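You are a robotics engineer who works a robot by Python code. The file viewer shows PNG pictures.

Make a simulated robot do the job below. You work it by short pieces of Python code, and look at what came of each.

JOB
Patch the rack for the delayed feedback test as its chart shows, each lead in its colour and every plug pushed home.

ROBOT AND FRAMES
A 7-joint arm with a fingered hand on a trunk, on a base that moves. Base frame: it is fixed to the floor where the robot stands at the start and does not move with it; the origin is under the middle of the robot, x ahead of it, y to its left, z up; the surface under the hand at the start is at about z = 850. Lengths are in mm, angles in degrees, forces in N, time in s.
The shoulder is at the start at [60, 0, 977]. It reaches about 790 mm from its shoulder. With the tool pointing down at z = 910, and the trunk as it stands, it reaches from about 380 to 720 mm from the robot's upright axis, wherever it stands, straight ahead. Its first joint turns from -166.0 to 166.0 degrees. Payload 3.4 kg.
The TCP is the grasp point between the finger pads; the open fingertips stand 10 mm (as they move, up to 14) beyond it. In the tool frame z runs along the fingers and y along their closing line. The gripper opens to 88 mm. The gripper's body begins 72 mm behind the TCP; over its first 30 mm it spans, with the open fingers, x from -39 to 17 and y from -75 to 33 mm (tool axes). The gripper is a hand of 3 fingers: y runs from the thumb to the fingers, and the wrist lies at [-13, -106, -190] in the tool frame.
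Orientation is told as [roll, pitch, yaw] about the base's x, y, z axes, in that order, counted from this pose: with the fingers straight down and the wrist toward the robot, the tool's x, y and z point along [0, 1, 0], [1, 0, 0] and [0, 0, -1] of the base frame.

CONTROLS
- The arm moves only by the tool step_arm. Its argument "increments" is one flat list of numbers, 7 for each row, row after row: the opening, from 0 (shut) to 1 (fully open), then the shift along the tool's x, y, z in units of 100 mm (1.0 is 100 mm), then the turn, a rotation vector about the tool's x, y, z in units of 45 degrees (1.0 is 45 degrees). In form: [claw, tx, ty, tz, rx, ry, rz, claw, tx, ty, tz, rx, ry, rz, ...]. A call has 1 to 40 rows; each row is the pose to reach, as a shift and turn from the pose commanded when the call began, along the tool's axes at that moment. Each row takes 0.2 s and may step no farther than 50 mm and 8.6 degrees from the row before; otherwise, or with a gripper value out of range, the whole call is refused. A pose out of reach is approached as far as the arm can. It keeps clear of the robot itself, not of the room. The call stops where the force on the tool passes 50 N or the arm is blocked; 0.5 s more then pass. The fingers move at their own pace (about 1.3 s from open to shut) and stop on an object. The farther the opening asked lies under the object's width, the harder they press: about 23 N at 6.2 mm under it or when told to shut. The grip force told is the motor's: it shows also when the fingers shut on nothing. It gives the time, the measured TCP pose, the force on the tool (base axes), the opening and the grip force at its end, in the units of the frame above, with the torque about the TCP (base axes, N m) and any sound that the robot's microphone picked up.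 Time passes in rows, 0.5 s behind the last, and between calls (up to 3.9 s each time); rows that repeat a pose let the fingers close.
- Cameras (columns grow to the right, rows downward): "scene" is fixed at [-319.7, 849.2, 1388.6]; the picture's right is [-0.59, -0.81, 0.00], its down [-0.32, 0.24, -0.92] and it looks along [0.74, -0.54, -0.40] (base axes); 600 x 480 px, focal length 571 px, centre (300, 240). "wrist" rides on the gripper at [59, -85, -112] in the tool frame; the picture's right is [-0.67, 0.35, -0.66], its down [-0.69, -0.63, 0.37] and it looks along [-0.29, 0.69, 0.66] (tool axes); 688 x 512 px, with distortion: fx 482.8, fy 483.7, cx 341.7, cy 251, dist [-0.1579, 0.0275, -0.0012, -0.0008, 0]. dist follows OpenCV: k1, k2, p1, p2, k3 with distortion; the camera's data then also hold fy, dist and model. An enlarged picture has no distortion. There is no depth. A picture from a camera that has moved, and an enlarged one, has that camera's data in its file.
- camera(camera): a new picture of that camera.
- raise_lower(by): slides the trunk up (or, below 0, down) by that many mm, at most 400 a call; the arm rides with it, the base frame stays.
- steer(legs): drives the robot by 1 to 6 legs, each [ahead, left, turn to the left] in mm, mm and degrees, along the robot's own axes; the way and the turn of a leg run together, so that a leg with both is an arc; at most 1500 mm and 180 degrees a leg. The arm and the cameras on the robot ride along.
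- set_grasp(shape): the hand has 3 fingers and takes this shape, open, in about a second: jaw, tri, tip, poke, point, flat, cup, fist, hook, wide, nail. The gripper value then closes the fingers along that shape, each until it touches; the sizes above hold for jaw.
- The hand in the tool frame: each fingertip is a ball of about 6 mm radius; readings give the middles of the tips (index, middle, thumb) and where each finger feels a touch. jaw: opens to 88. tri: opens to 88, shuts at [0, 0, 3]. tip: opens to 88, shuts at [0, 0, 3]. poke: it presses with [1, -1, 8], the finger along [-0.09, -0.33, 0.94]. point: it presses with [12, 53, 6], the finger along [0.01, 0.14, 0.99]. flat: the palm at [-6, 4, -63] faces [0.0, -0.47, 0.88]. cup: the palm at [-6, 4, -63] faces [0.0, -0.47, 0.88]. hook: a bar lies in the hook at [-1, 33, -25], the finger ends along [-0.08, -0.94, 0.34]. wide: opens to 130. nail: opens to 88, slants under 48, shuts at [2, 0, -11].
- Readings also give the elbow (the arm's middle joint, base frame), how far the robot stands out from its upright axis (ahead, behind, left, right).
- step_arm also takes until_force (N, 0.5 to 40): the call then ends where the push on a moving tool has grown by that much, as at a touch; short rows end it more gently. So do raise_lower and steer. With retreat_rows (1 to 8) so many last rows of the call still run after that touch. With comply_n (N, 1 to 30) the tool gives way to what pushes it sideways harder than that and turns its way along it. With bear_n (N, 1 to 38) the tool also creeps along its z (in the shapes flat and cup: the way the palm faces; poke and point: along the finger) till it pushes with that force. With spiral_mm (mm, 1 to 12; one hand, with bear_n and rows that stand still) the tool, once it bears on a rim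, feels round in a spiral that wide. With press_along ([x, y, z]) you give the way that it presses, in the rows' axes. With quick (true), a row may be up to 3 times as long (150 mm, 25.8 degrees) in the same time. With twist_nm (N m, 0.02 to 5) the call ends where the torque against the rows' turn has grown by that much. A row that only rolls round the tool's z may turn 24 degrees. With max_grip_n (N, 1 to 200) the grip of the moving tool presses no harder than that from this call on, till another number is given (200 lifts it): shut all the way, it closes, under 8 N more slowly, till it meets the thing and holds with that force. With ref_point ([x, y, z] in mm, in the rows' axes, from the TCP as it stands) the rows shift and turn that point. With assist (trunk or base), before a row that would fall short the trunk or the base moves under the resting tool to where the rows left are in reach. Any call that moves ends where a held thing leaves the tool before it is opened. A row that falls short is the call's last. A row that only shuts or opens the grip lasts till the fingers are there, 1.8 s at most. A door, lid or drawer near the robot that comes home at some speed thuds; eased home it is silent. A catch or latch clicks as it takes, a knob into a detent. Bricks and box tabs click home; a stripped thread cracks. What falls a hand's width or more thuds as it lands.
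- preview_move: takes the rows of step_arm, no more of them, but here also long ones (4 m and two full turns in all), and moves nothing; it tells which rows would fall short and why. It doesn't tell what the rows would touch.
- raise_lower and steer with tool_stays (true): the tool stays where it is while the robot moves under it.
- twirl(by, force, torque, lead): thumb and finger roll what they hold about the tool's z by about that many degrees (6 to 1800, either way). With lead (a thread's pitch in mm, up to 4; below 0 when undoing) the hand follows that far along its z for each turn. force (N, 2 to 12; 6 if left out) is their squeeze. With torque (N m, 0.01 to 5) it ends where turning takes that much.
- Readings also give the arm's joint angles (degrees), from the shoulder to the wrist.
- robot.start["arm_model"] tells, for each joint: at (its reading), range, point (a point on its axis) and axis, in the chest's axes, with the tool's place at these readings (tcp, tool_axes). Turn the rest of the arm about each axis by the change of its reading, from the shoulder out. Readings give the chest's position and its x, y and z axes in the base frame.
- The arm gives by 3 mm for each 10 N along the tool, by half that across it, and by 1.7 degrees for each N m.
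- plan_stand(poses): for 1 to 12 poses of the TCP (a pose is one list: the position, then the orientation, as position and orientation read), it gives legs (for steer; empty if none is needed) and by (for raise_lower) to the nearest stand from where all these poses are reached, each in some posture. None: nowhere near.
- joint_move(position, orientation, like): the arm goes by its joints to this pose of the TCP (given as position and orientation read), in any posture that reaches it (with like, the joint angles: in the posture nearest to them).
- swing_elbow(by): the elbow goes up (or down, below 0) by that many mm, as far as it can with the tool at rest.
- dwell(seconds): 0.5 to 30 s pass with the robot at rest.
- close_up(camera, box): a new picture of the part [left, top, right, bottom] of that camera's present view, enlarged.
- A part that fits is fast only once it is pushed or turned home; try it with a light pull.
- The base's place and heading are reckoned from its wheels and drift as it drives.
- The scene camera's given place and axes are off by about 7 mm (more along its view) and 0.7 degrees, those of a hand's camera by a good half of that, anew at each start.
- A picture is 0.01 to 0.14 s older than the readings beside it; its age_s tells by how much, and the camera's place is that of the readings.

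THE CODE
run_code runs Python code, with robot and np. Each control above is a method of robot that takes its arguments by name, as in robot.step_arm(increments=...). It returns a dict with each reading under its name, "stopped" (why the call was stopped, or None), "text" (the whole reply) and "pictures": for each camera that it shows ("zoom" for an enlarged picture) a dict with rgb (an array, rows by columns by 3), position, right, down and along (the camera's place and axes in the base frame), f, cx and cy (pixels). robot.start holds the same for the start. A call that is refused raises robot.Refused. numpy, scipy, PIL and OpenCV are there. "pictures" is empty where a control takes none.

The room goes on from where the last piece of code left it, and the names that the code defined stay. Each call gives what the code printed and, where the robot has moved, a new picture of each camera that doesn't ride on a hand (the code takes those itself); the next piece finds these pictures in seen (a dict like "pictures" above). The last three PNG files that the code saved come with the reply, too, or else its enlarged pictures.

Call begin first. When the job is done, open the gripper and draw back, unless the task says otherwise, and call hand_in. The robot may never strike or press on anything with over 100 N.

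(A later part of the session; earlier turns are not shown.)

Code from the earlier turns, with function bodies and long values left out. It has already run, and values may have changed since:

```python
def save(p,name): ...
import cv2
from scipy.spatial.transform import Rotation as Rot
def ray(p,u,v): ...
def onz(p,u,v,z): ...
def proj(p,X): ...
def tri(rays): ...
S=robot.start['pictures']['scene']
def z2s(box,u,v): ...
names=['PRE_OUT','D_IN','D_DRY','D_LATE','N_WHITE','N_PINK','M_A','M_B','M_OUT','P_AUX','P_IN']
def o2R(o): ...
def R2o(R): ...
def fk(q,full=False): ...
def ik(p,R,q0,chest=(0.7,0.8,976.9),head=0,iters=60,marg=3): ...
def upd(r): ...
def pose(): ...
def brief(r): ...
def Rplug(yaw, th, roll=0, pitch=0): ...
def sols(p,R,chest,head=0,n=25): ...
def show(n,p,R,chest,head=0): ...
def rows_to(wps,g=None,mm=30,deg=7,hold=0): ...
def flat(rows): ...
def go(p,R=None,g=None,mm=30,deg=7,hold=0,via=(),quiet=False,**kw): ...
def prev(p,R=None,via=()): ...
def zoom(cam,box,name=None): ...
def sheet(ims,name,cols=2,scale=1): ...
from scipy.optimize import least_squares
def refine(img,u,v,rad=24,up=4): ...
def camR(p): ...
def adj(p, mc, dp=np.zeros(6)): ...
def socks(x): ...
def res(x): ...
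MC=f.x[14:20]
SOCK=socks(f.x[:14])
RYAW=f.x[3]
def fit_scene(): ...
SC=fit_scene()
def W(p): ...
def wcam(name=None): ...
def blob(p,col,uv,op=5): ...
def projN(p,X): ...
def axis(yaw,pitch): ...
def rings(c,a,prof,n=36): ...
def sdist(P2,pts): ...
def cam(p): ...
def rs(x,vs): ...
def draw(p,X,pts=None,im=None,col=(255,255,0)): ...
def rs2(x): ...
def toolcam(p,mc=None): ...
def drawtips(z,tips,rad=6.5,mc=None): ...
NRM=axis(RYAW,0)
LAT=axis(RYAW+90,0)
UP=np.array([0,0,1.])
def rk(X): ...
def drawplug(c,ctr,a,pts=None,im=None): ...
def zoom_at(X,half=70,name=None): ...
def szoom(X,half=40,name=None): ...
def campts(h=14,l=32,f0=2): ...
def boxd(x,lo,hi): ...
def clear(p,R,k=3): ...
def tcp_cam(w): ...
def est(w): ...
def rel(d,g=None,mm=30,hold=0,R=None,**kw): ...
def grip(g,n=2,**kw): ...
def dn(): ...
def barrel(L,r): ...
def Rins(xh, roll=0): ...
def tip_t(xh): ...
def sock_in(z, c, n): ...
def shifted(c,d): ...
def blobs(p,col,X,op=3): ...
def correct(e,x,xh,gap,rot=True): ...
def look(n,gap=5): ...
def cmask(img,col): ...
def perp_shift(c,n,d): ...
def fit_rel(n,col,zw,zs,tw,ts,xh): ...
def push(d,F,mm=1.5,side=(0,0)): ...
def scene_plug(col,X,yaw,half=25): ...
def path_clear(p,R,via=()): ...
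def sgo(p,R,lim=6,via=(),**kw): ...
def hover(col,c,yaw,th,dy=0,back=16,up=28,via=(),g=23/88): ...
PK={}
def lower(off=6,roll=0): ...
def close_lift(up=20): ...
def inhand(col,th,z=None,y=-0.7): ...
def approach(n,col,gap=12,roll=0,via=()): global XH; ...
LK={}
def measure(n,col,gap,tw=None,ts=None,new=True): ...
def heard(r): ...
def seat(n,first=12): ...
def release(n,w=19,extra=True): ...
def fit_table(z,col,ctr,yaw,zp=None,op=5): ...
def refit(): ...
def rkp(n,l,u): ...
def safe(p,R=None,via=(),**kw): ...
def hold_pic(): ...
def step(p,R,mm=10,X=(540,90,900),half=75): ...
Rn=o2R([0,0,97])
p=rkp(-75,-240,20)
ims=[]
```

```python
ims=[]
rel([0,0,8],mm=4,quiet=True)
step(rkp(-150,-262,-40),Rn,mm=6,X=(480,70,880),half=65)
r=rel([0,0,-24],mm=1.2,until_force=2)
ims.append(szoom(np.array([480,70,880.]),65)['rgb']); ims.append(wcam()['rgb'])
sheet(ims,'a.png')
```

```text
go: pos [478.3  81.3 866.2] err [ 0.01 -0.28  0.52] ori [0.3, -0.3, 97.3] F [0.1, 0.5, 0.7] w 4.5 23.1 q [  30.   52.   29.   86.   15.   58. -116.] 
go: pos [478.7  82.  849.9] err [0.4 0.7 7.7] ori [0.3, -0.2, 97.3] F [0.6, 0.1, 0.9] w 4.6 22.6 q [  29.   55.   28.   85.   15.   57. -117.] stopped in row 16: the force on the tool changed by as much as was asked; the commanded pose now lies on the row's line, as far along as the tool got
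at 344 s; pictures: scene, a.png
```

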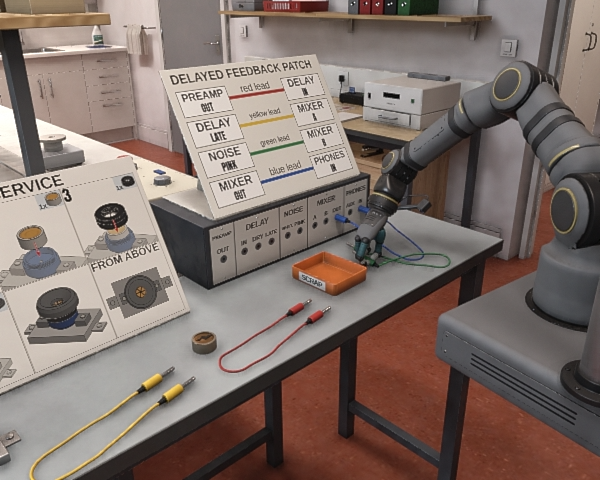

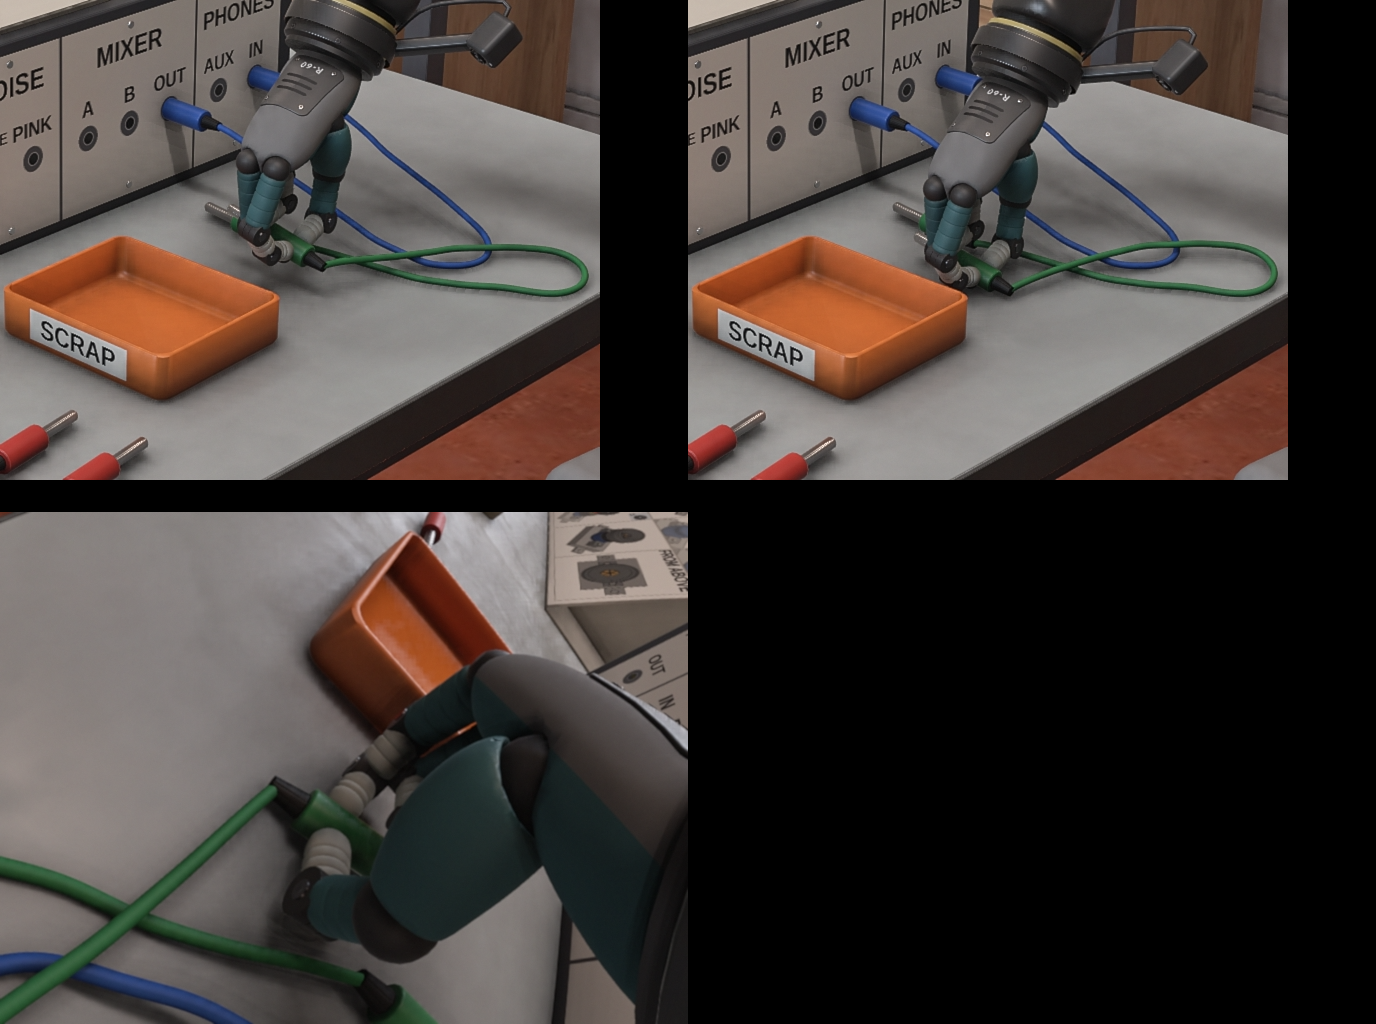

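```python
grip(21/88,n=2)
rel([0,0,30],mm=6,quiet=True)
r=safe((470,80,1020),Rn)
r=upd(robot.set_grasp(shape='tip')); grip(30/88)
r=safe((470,80,1030),Rplug(20,30),via=[((470,80,1030),o2R([10,0,10]))])
r=upd(robot.raise_lower(by=-90,tool_stays=True)); print(r['stopped'],r['position'],r['joint angles'])
RV=[wcam()]
s=szoom(np.array([480,70,880.]),70)
sheet([s['rgb'],RV[0]['rgb']],'a.png')
```

```text
grip w 21.6 f 0.1 tips [[2.4, 16.9, -9.9], [-7.0, -3.0, -39.8], [1.8, -16.8, -11.2]] touch None F [0.28, -0.21, 0.39] 
go: pos [ 468.9   82.1 1020.8] err [-1.1  2.1  0.8] ori [-0.1, 0.0, 97.2] F [0.0, -0.7, 1.3] w 21.4 0.0 q [  34.   33.   34.   85.   19.   75. -108.] 
grip w 27.7 f 0.0 tips [[1.2, 19.7, 2.7], [-7.0, -3.0, -39.8], [-0.2, -20.1, 1.2]] touch None F [0.02, 0.01, -0.11] 
go: pos [ 470.2   79.8 1028.6] err [ 0.2 -0.2 -1.4] ori [29.8, -0.1, -70.3] F [0.0, -0.5, -0.3] w 28.4 0.1 q [ 80. -25.  90. 128. -26.  24. 118.] 
None [470.3, 77.6, 1029.3] [58.1, -20.3, 65.6, 119.0, -23.1, 38.8, 105.9]
at 360 s; pictures: scene, a.png
```

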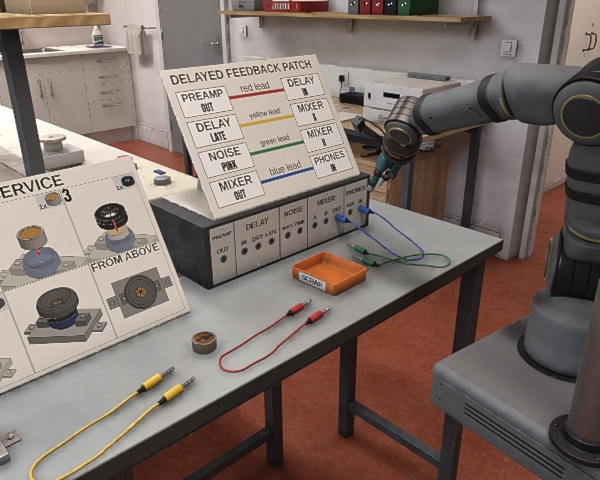

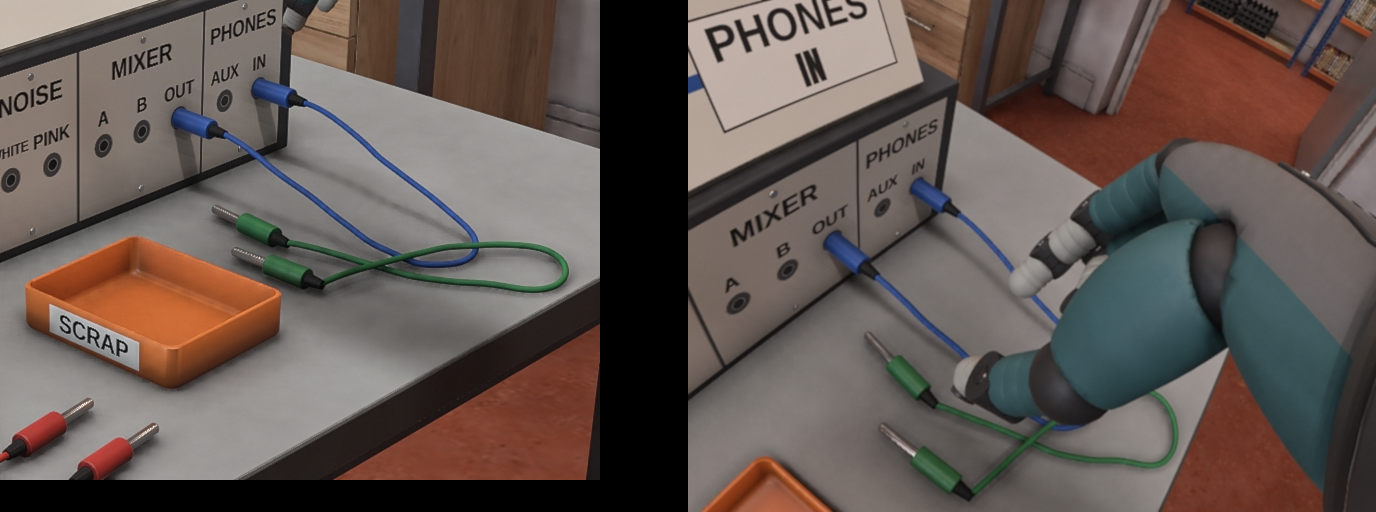

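```python
SOCK0={n:SOCK[n].copy() for n in names}; RYAW0=RYAW; TT=np.zeros(4)
def Tw(X,T=None):
    T=TT if T is None else T
    c=SOCK0['N_PINK']; return Rot.from_euler('z',T[3],degrees=True).apply(np.array(X)-c)+c+T[:3]
def cam(p):
    if p.get('cam')=='scene' or abs(p['position'][0]+319.7)<1:
        q=adj(p,SC); Rz=Rot.from_euler('z',TT[3],degrees=True).as_matrix()
        q.update(position=Tw(q['position']),right=Rz@q['right'],down=Rz@q['down'],along=Rz@q['along']); return q
    return adj(p,MC)
def szoom(X,half=40,name=None):
    uv=proj(cam(S),X); u=np.clip(uv[0],half*1.25,600-half*1.25); v=np.clip(uv[1],half,480-half)
    return zoom('scene',[u-half*1.25,v-half,u+half*1.25,v+half],name)
def setT(T):
    global TT,RYAW,NRM,LAT
    TT=np.array(T,float); RYAW=RYAW0+TT[3]; NRM=axis(RYAW,0); LAT=axis(RYAW+90,0)
    for n in names: SOCK[n]=Tw(SOCK0[n])
def find_rings(w):
    g=cv2.cvtColor(np.asarray(w['rgb']),cv2.COLOR_RGB2GRAY); out={}; c=cam(w)
    return out
def reloc(views,obs):
    O=[]
    for v,m in zip(views,obs):
        for n,(a,b) in m.items():
            rr=refine(v['rgb'],a,b)
            if rr is None or np.linalg.norm(rr[0]-(a,b))>3.5 or rr[1][2]<0.93: print('skip',n,rr); continue
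            O.append((v,n,rr[0]))
    idx={id(v):i for i,v in enumerate(views)}
    def rs(x):
        o=[]
        for v,n,uv in O:
            i=idx[id(v)]; o+=list((proj(adj(v,MC,x[4+6*i:10+6*i]),Tw(SOCK0[n],x[:4]))-uv)/0.3)
        for i in range(len(views)): o+=list(x[4+6*i:7+6*i]/0.7)+list(x[7+6*i:10+6*i]/0.15)
        return np.r_[o,x[2]/1.0]
    f=least_squares(rs,np.r_[TT,np.zeros(6*len(views))]); print('T',f.x[:4],'sd',np.sqrt(np.diag(np.linalg.inv(f.jac.T@f.jac)))[:4],'cost',f.cost,len(O))
    setT(f.x[:4])
def marked(v):
    im=v['rgb'].copy()
    for n in names:
        uv=proj(cam(v),SOCK[n])
        if abs(uv).max()<2000: cv2.circle(im,tuple(int(x) for x in uv),2,(0,255,0),-1)
    return im
r=upd(robot.joint_move(position=[480,170,1020],orientation=[float(x) for x in R2o(Rplug(25,38))],like=[-40,5,-10,110,-50,50,135])); brief(r)
RV.append(wcam())
safe((480,220,1000),Rplug(55,35),hold=1); RV.append(wcam())
sheet([marked(v) for v in RV],'a.png')
```

```text
{'time': 362.9, 'stopped': None, 'position': [479.6, 169.1, 1019.4], 'orientation': [38.0, 0.0, -65.2], 'force': [0.3, 0.1, 0.8], 'torque': [-0.01, -0.02, 0.03], 'gripper_width': 28.4, 'finger_force': 0.0, 'joint angles': [-29.3, -2.3, 0.8, 118.7, -59.9, 47.8, 144.5]}
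go: pos [ 480.4  220.8 1001.4] err [0.4 0.8 1.4] ori [34.9, -0.2, -34.9] F [0.7, 0.0, -0.4] w 28.4 0.0 q [-28.  -3.  -3. 122. -52.  22. 114.]
at 365 s; pictures: scene, a.png
```

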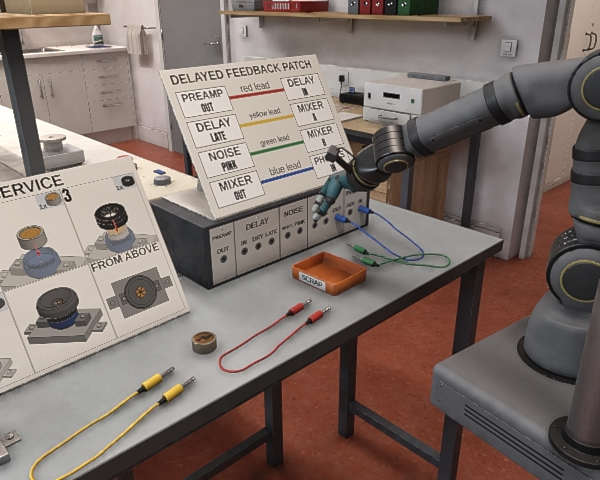

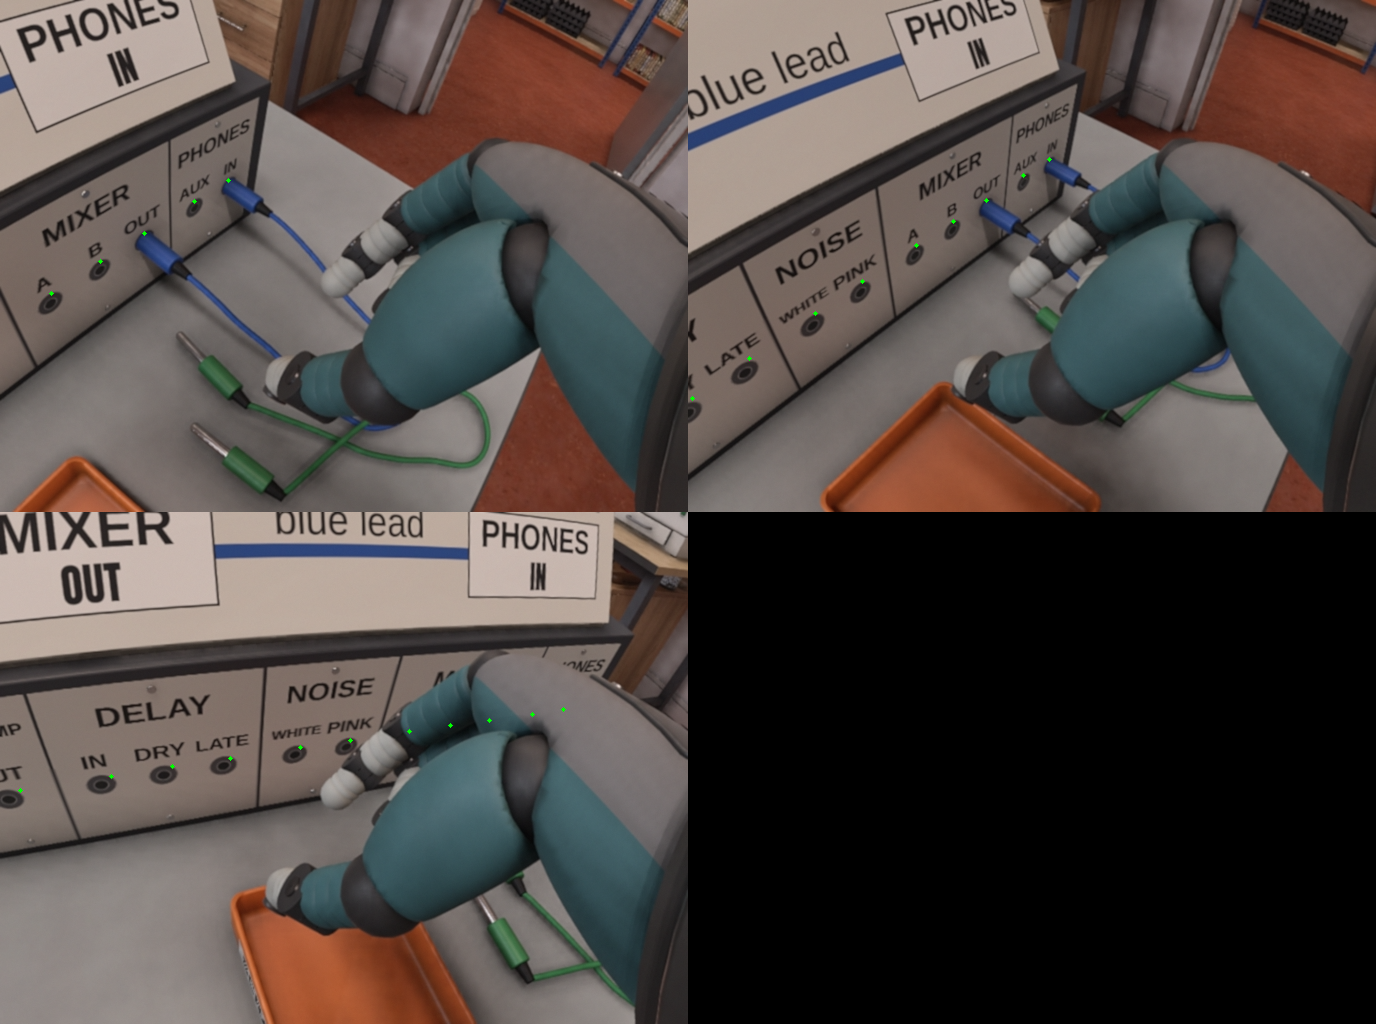

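```python
reloc(RV,[{'M_A':(50,302),'M_B':(99,270),'P_AUX':(194,207)},{'D_LATE':(57,371),'N_WHITE':(124,325),'N_PINK':(172,292),'M_A':(227,254),'M_B':(264,229),'P_AUX':(335,182)},{'D_IN':(101,272),'D_DRY':(163,262),'D_LATE':(223,253),'N_WHITE':(294,242)}])
v=RV[0]
for uv in ((220,376),(247,471)):
    c0=onz(cam(v),*uv,857); c,yaw,im=fit_table(v,'green',c0,0,op=3); print(rk(c))
for uv in ((77,458),(488,440),(360,420)): print(rk(onz(cam(v),*uv,878 if uv[0]<100 else 853)))
```

```text
T [-5.72  5.13  0.2   0.31] sd [0.5  0.48 0.48 0.12] cost 2.669217454309854 13
plug [539.28  49.99 857.  ] yaw 1.0 r 6.31 res75 0.44
[ -88.66 -305.89  -48.88]
plug [480.88  77.74 857.  ] yaw 8.7 r 6.43 res75 0.41
[-143.17 -271.12  -48.88]
[ -72.26 -208.95  -27.88]
[-263.16 -392.64  -52.88]
[-179.41 -345.59  -52.88]
at 365 s; pictures: none, as the robot has not moved
```

```python
def sgo(p,R,lim=6,via=(),**kw):
    b=path_clear(p,R,via); assert b[0]>lim,b
    r=safe(p,R,via=via,**kw); assert r is not None
    return r
im=hover('green',np.array([480.9,77.7,857]),8.7,30,0,back=20,via=[(np.array([460,90,960.]),Rplug(10,30))],g=23/88)
assert PK['res']<2
ims=lower(); sheet([im]+ims,'a.png')
```

```text
go: pos [461.9  75.  885.1] err [0.77 0.33 0.1 ] ori [29.9, 0.0, -80.9] F [0.4, -0.3, -0.2] w 22.3 0.1 q [-24.  12.  -4. 128. -70.  45. 165.] 
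plug [480.11  78.77 857.  ] yaw 8.3 r 6.64 res75 0.48
go: pos [470.6  78.2 860.7] err [-0.8 -1.   5.1] ori [30.2, 0.3, -81.9] F [1.0, 0.0, 2.2] w 22.4 0.1 q [-24.  18.  -4. 125. -72.  43. 171.] stopped in row 11: the force on the tool changed by as much as was asked; the commanded pose now lies on the row's line, as far along as the tool got
tips [[-0.5, 16.7, 3.8], [-7.0, -3.0, -39.8], [0.1, -18.8, 2.2]] touch [None, None, [-4.1, -19.7, 10.1]]
tip heights [855.9, 890.3, 857.7] [848.8]
at 372 s; pictures: scene, a.png
```

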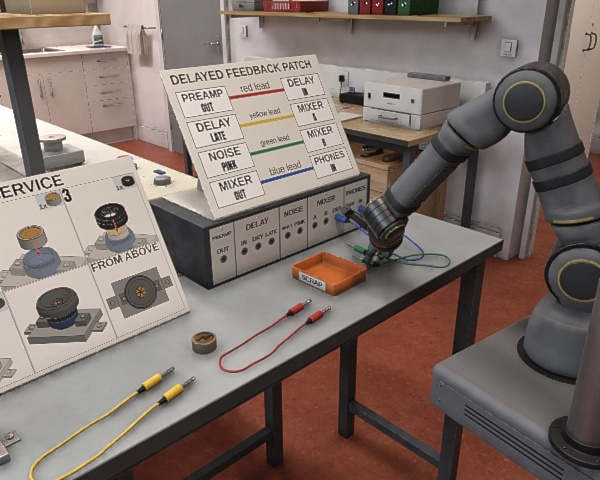

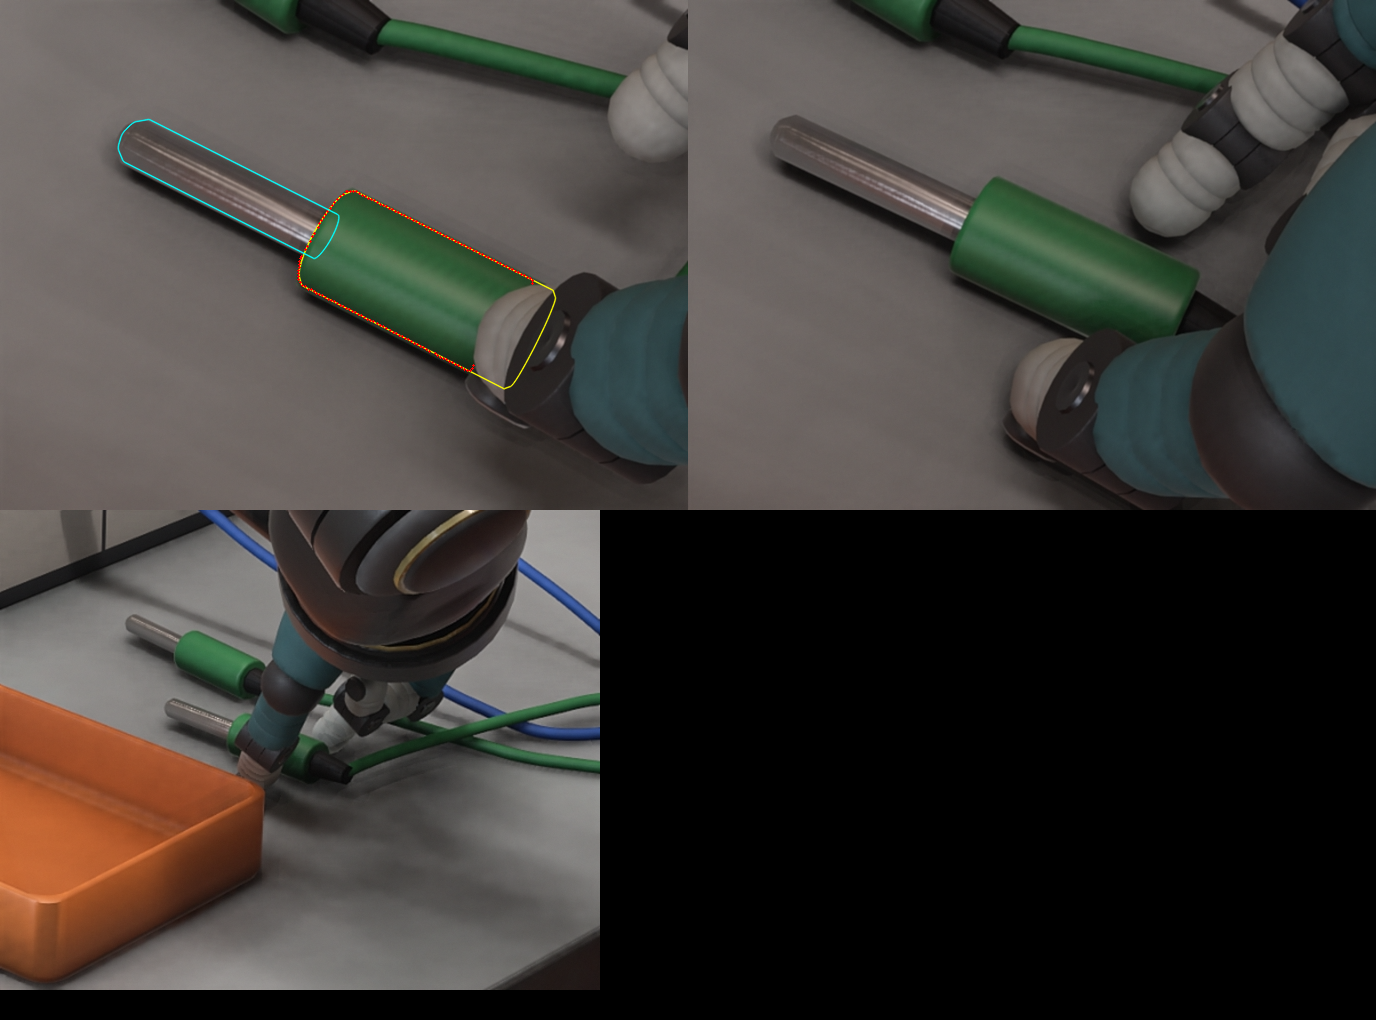

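```python
XH,im=close_lift()
Ri=Rins(XH)
sgo(rkp(-125,-262,-2),Ri,mm=8)
approach('N_PINK','green',gap=10)
s=szoom(rkp(-120,-280,-40),70,'b.png')
```

```text
grip w 9.4 f 7.6 tips [[0.2, 10.0, 3.4], [-7.4, -2.7, -48.1], [1.2, -10.6, 3.1]] touch [[0.3, 6.8, 4.2], None, [-0.4, -8.5, 4.9]] F [-0.88, 0.46, 2.64] 
go: pos [471.5  79.1 877.7] err [ 0.1 -0.6 -1.7] ori [30.2, 0.3, -81.9] F [0.1, -0.1, -0.2] w 8.1 3.6 q [-24.  15.  -4. 125. -69.  45. 167.] 
[[0.0, 10.8, 4.1], [-6.4, -2.1, -45.5], [0.6, -12.6, 3.0]] [[-0.6, 7.8, 4.0], None, [-0.3, -7.5, 3.8]]
grip w 9.6 f 10.1 tips [[0.3, 10.6, 2.9], [-7.0, -2.1, -48.0], [1.8, -11.6, 2.2]] touch [[0.0, 6.8, 3.8], None, [0.4, -6.3, 3.7]] F [0.2, 0.09, -0.04] 
inhand [ 6.46 -0.7   5.36 -2.7  30.54  0.99]
go: pos [497.5  88.7 904.8] err [-0.27 -0.34  0.92] ori [30.6, -0.2, -85.1] F [-0.6, -0.6, -1.2] w 9.6 10.4 q [-24.  17.  -2. 116. -62.  51. 160.] 
clear at home [(11.1, 'th1'), (13.5, 'idx'), (15.7, 'idx2')]
go: pos [540.5 150.4 906.2] err [ 2.34 -0.06 -1.02] ori [30.5, -0.2, -85.3] F [-0.2, -0.2, -0.1] w 7.9 10.7 q [-27.  28.   0.  98. -57.  58. 156.] 
go: pos [551.2 151.1 908.4] err [-1.85 -1.22  1.18] ori [30.4, 0.4, -85.5] F [0.0, -0.5, -0.6] w 7.6 9.7 q [-26.  30.   0.  95. -56.  58. 155.] 
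[[0.0, 9.9, 2.6], [-6.7, -0.9, -49.7], [0.8, -10.2, 2.2]] [[-0.1, 7.9, 4.9], None, [0.6, -6.9, 2.3]]
socket offsets wrist [ 0.32  1.11 -0.46] scene [-0.32 -0.33 -0.17]
tip-socket (ahead,left,up) [-10.27  -1.99  -2.61] yaw err 0.4 pitch -1.1 depth 0.2 inhand [ 5.54  0.19  7.63 -3.31 31.6 ]
at 380 s; pictures: scene, a.png, b.png
```

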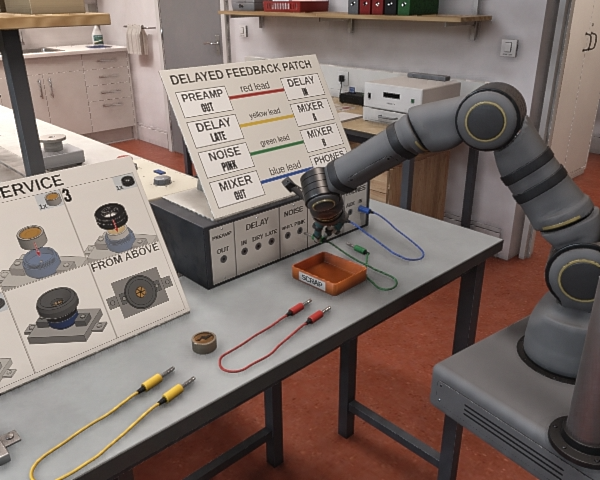

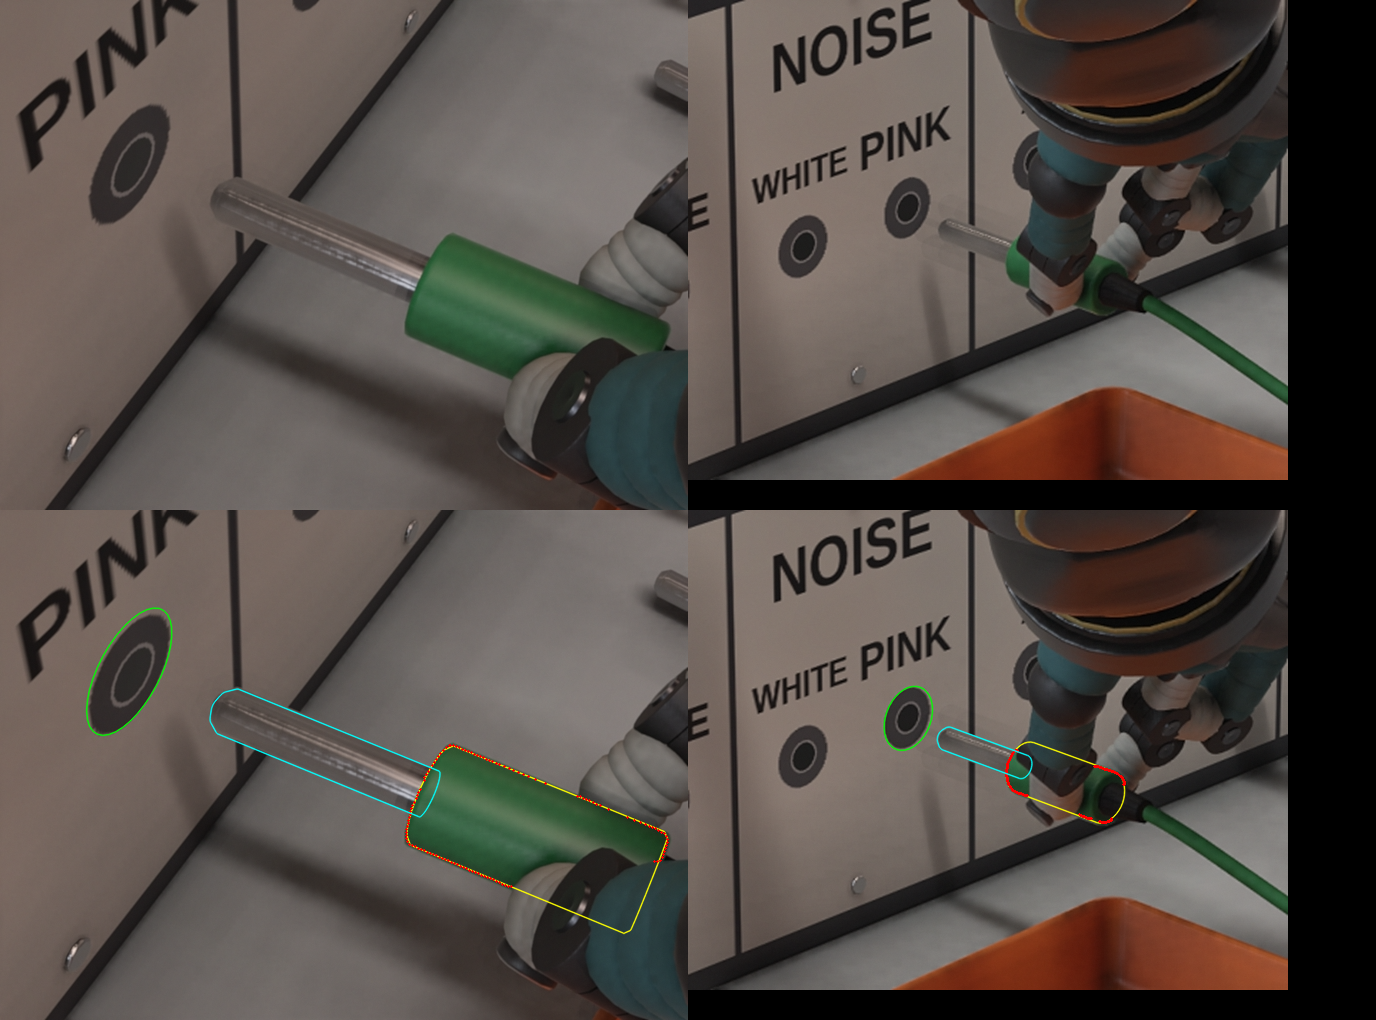

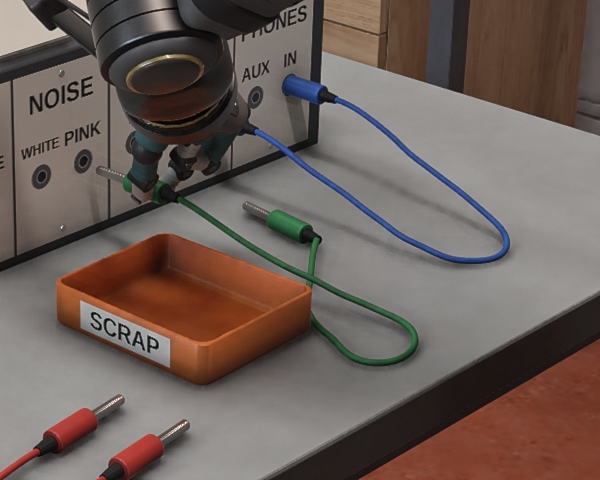

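```python
correct(LK['e'],LK['x'],XH,4,rot=False)
measure('N_PINK','green',4)
```

```text
go: pos [556.8 154.2 910.5] err [-0.37  0.35 -0.51] ori [30.6, 0.3, -85.2] F [-0.8, -0.7, -0.1] w 7.6 9.7 q [-26.  31.   0.  93. -56.  59. 154.] 
socket offsets wrist [ 0.19  1.41 -0.74] scene [-0.49 -0.54 -0.18]
tip-socket (ahead,left,up) [-4.21  0.82  1.05] yaw err 0.7 pitch -0.5 depth 0.5 inhand [ 6.08 -1.03  6.01 -3.5  31.05]
at 381 s; pictures: scene, a.png
```

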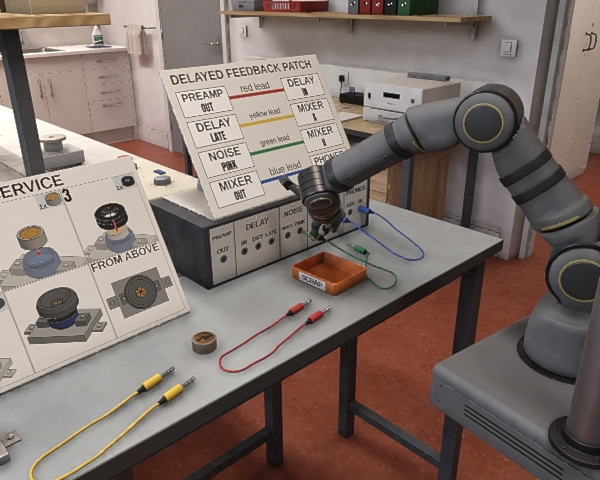

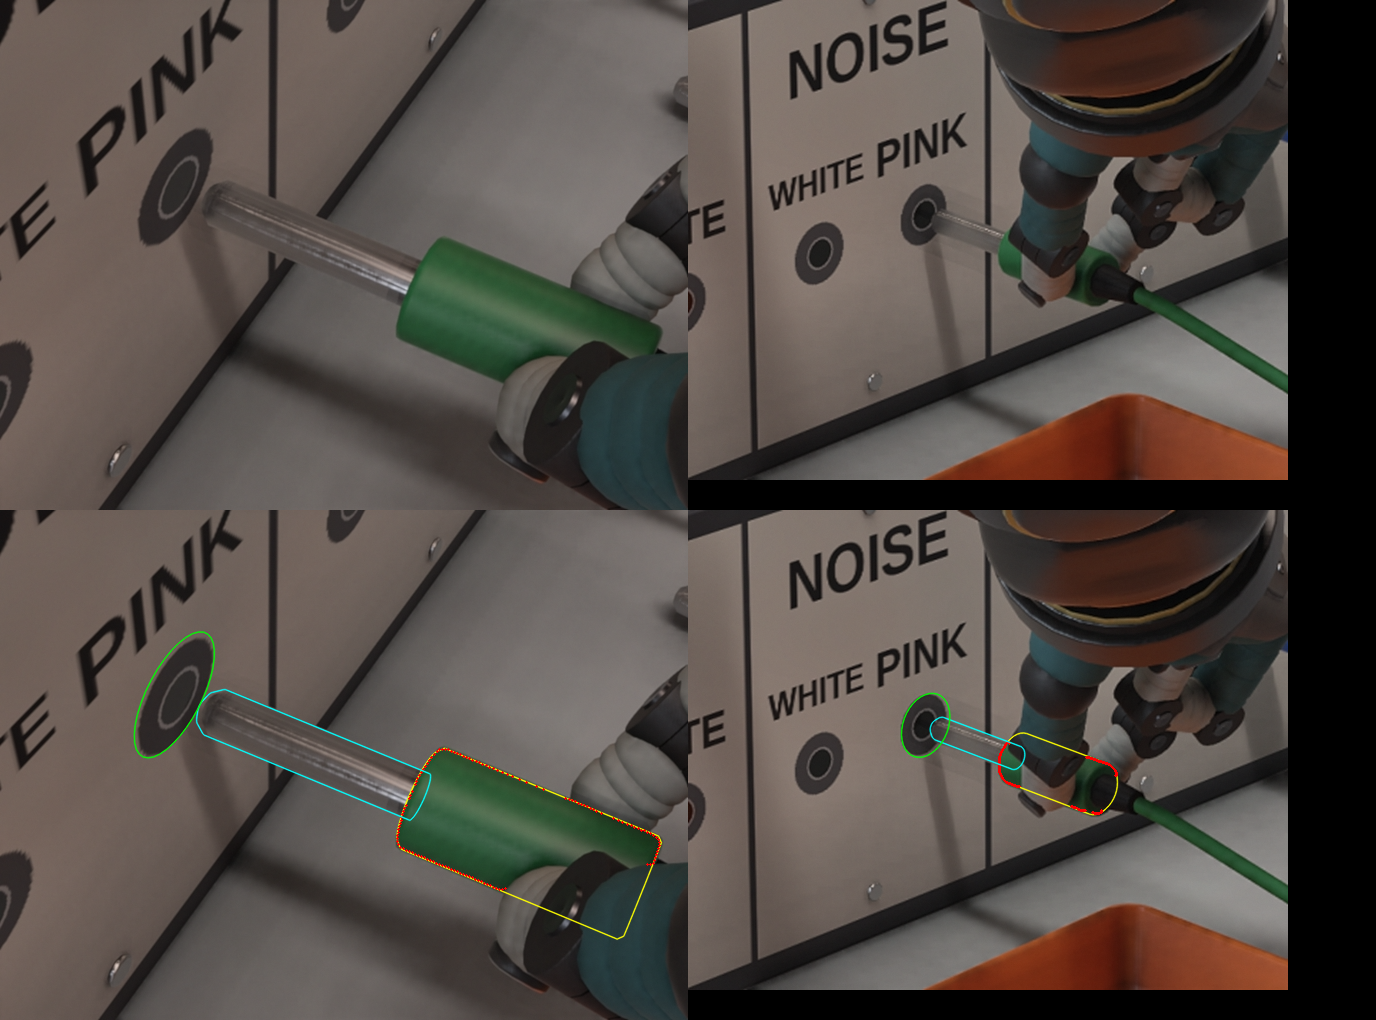

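```python
def enter(n,k=0.7):
    e=LK['e']; rel(-LAT*e[1]*k-UP*e[2]*k,quiet=True,hold=1)
    r=push(-e[0]+9,3.5)
    if r['stopped']:
        zw,zs=look(n,0); sheet([zw['rgb'],zs['rgb']],'a.png'); print('stopped early'); return False
    seat(n); return True
enter('N_PINK')
```

```text
moved [12.53 -0.56  1.  ] F(n,l,u) [-0.12 -0.19 -0.2 ] tcp rk [ -44.87 -204.03    5.52] grip 7.6 10.3 None
go: pos [578.8 157.7 909.8] err [-3.21 -0.29 -1.6 ] ori [30.5, 0.2, -85.5] F [-3.8, -1.4, 0.7] w 8.2 22.7 q [-25.  36.   0.  85. -55.  60. 151.] stopped in row 10: the force on the tool changed by as much as was asked; the commanded pose now lies on the row's line, as far along as the tool got
moved [ 8.78  0.11 -1.6 ] F(n,l,u) [-3.94 -0.92  0.7 ] tcp rk [ -36.09 -203.92    3.92] grip 8.2 22.7 None
moved [11.05 -1.08  0.2 ] F(n,l,u) [-9.34  0.26  0.  ] tcp rk [ -25.03 -205.      4.12] grip 7.8 23.4 None
moved [2.22 1.64 0.4 ] F(n,l,u) [-11.42  -0.29  -1.3 ] tcp rk [ -22.81 -203.36    4.52] grip 7.7 23.3 None
heard ['heard: snap']
at 392 s; pictures: scene, a.png
```

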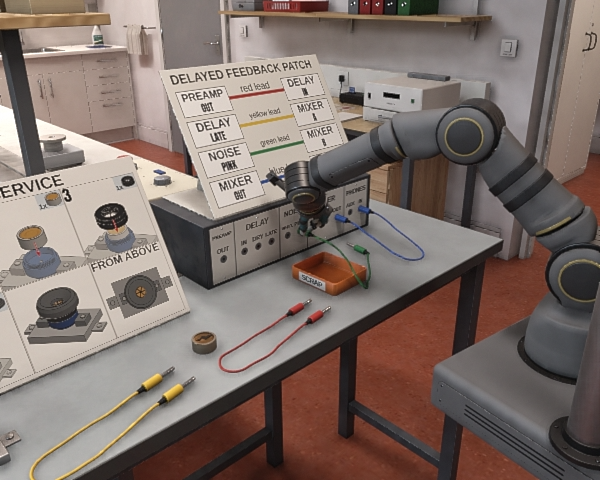

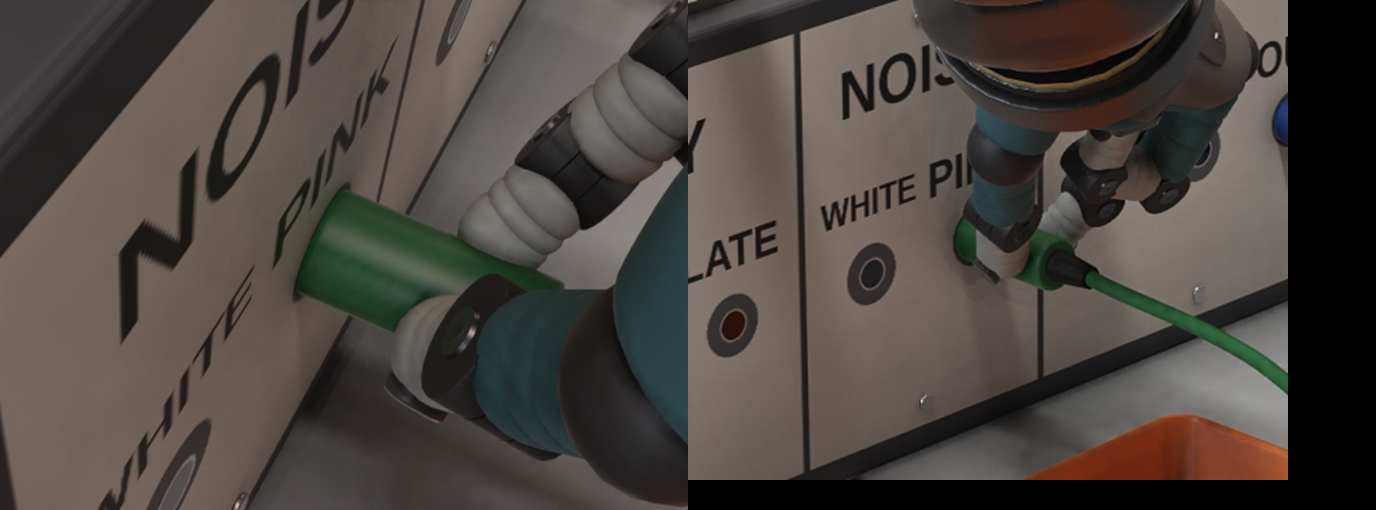

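```python
ims=release('N_PINK')
sgo(rkp(-110,-270,60),Rplug(RYAW,30),hold=1)
w=wcam(); s=szoom(rkp(-120,-260,-40),55)
sheet(ims+[w['rgb'],s['rgb']],'a.png')
c,yaw,im=scene_plug('green',onz(cam(S),359,249,857),2); print(rk(c))
```

```text
moved [ 0.84 -0.51  0.8 ] F(n,l,u) [-14.98   1.07  -0.3 ] tcp rk [ -21.97 -203.87    5.32] grip 7.7 22.7 None
force before opening [1.3, 0.8, 6.1]
grip w 17.9 f 0.1 tips [[0.1, 15.7, 3.1], [-7.3, -4.3, -39.0], [-0.1, -15.4, 2.9]] touch None F [-0.42, -0.01, 0.99] 
go: pos [566.  156.4 950.8] err [ 0.01  0.7  -0.2 ] ori [30.5, 0.5, -85.1] F [-0.1, 0.1, 0.2] w 17.8 0.0 q [-26.  29.   1.  88. -52.  63. 147.] 
go: pos [513.2  82.1 968.4] err [-0.45 -0.86  2.52] ori [30.1, -0.4, -83.0] F [-0.1, -0.9, 0.6] w 17.8 0.1 q [-22.  11.  -2. 110. -56.  54. 145.] 
plug [539.67  49.33 857.  ] yaw 1.1 r 6.62 res75 0.42
[ -88.35 -306.6   -48.88]
at 401 s; pictures: scene, a.png
```

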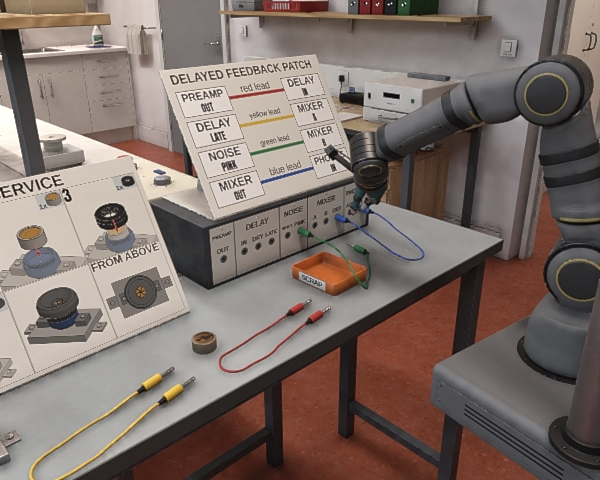

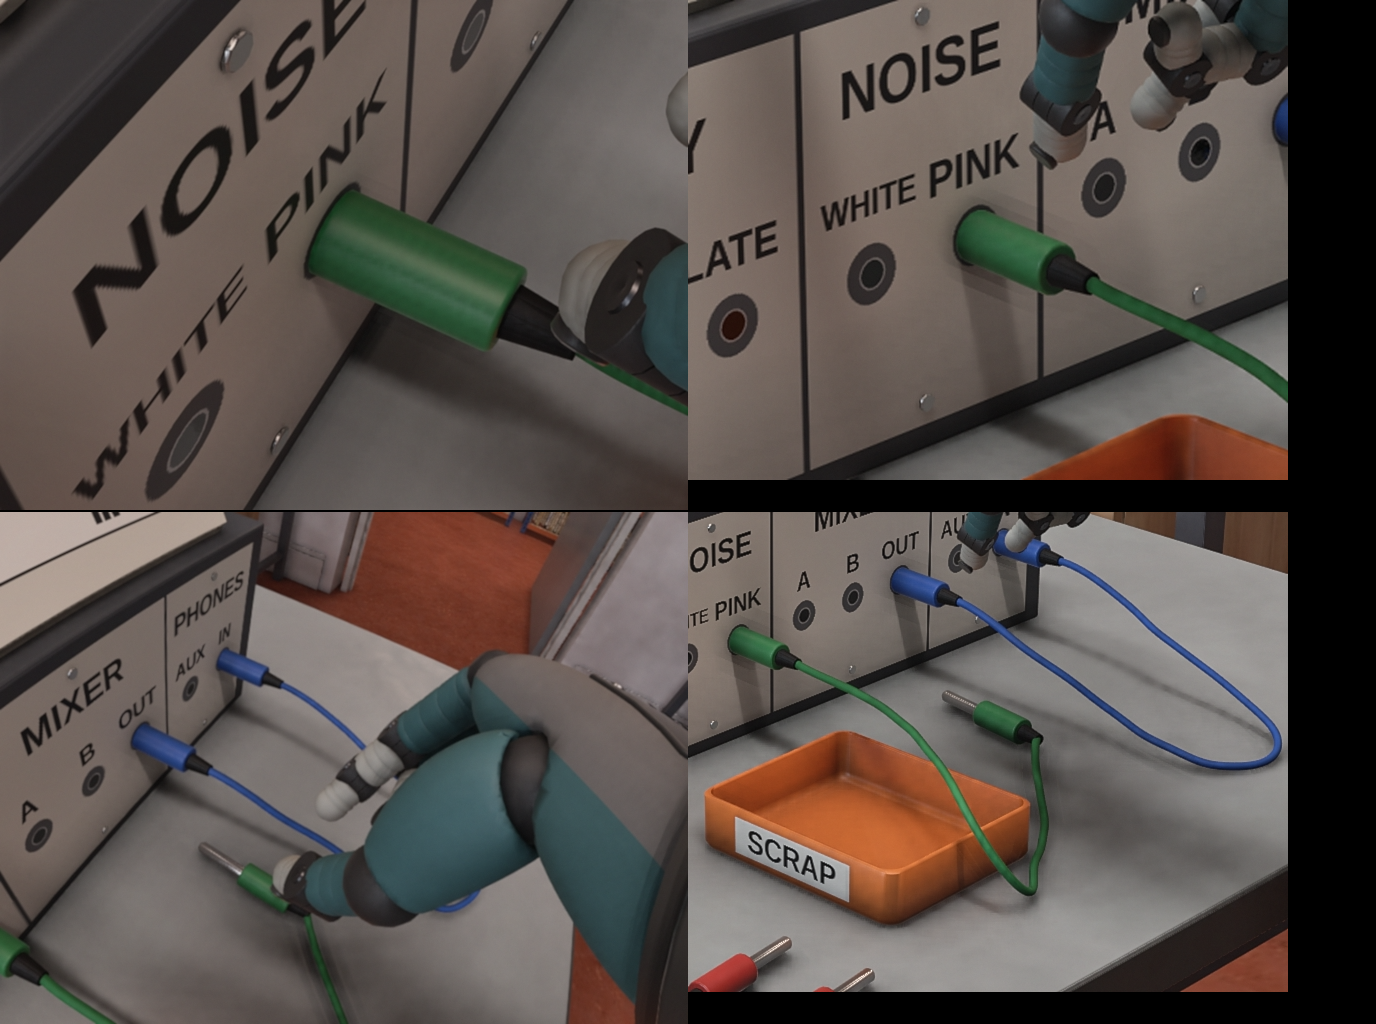

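```python
im=hover('green',c,yaw,30,0,back=14,up=36,g=22/88)
assert PK['res']<2
ims=lower(); sheet([im]+ims,'a.png')
```

```text
go: pos [526.7  49.6 892.7] err [ 1.02  0.55 -0.3 ] ori [30.0, 0.1, -89.1] F [0.0, 0.3, -0.5] w 19.3 0.0 q [-20.  23.  -6. 110. -60.  48. 157.] 
plug [537.38  51.69 857.  ] yaw 0.3 r 6.72 res75 0.53
go: pos [530.2  53.3 860.3] err [0.9 0.7 5.5] ori [29.9, 0.1, -89.7] F [-0.4, -1.2, 0.9] w 20.2 0.0 q [-21.  28.  -7. 108. -63.  46. 162.] stopped in row 11: the force on the tool changed by as much as was asked; the commanded pose now lies on the row's line, as far along as the tool got
tips [[0.1, 15.7, 3.1], [-6.9, -3.4, -38.5], [-0.3, -17.3, 3.0]] touch [None, None, [-4.1, -18.2, 10.0]]
tip heights [859.1, 891.7, 859.1] [851.1]
at 406 s; pictures: scene, a.png
```

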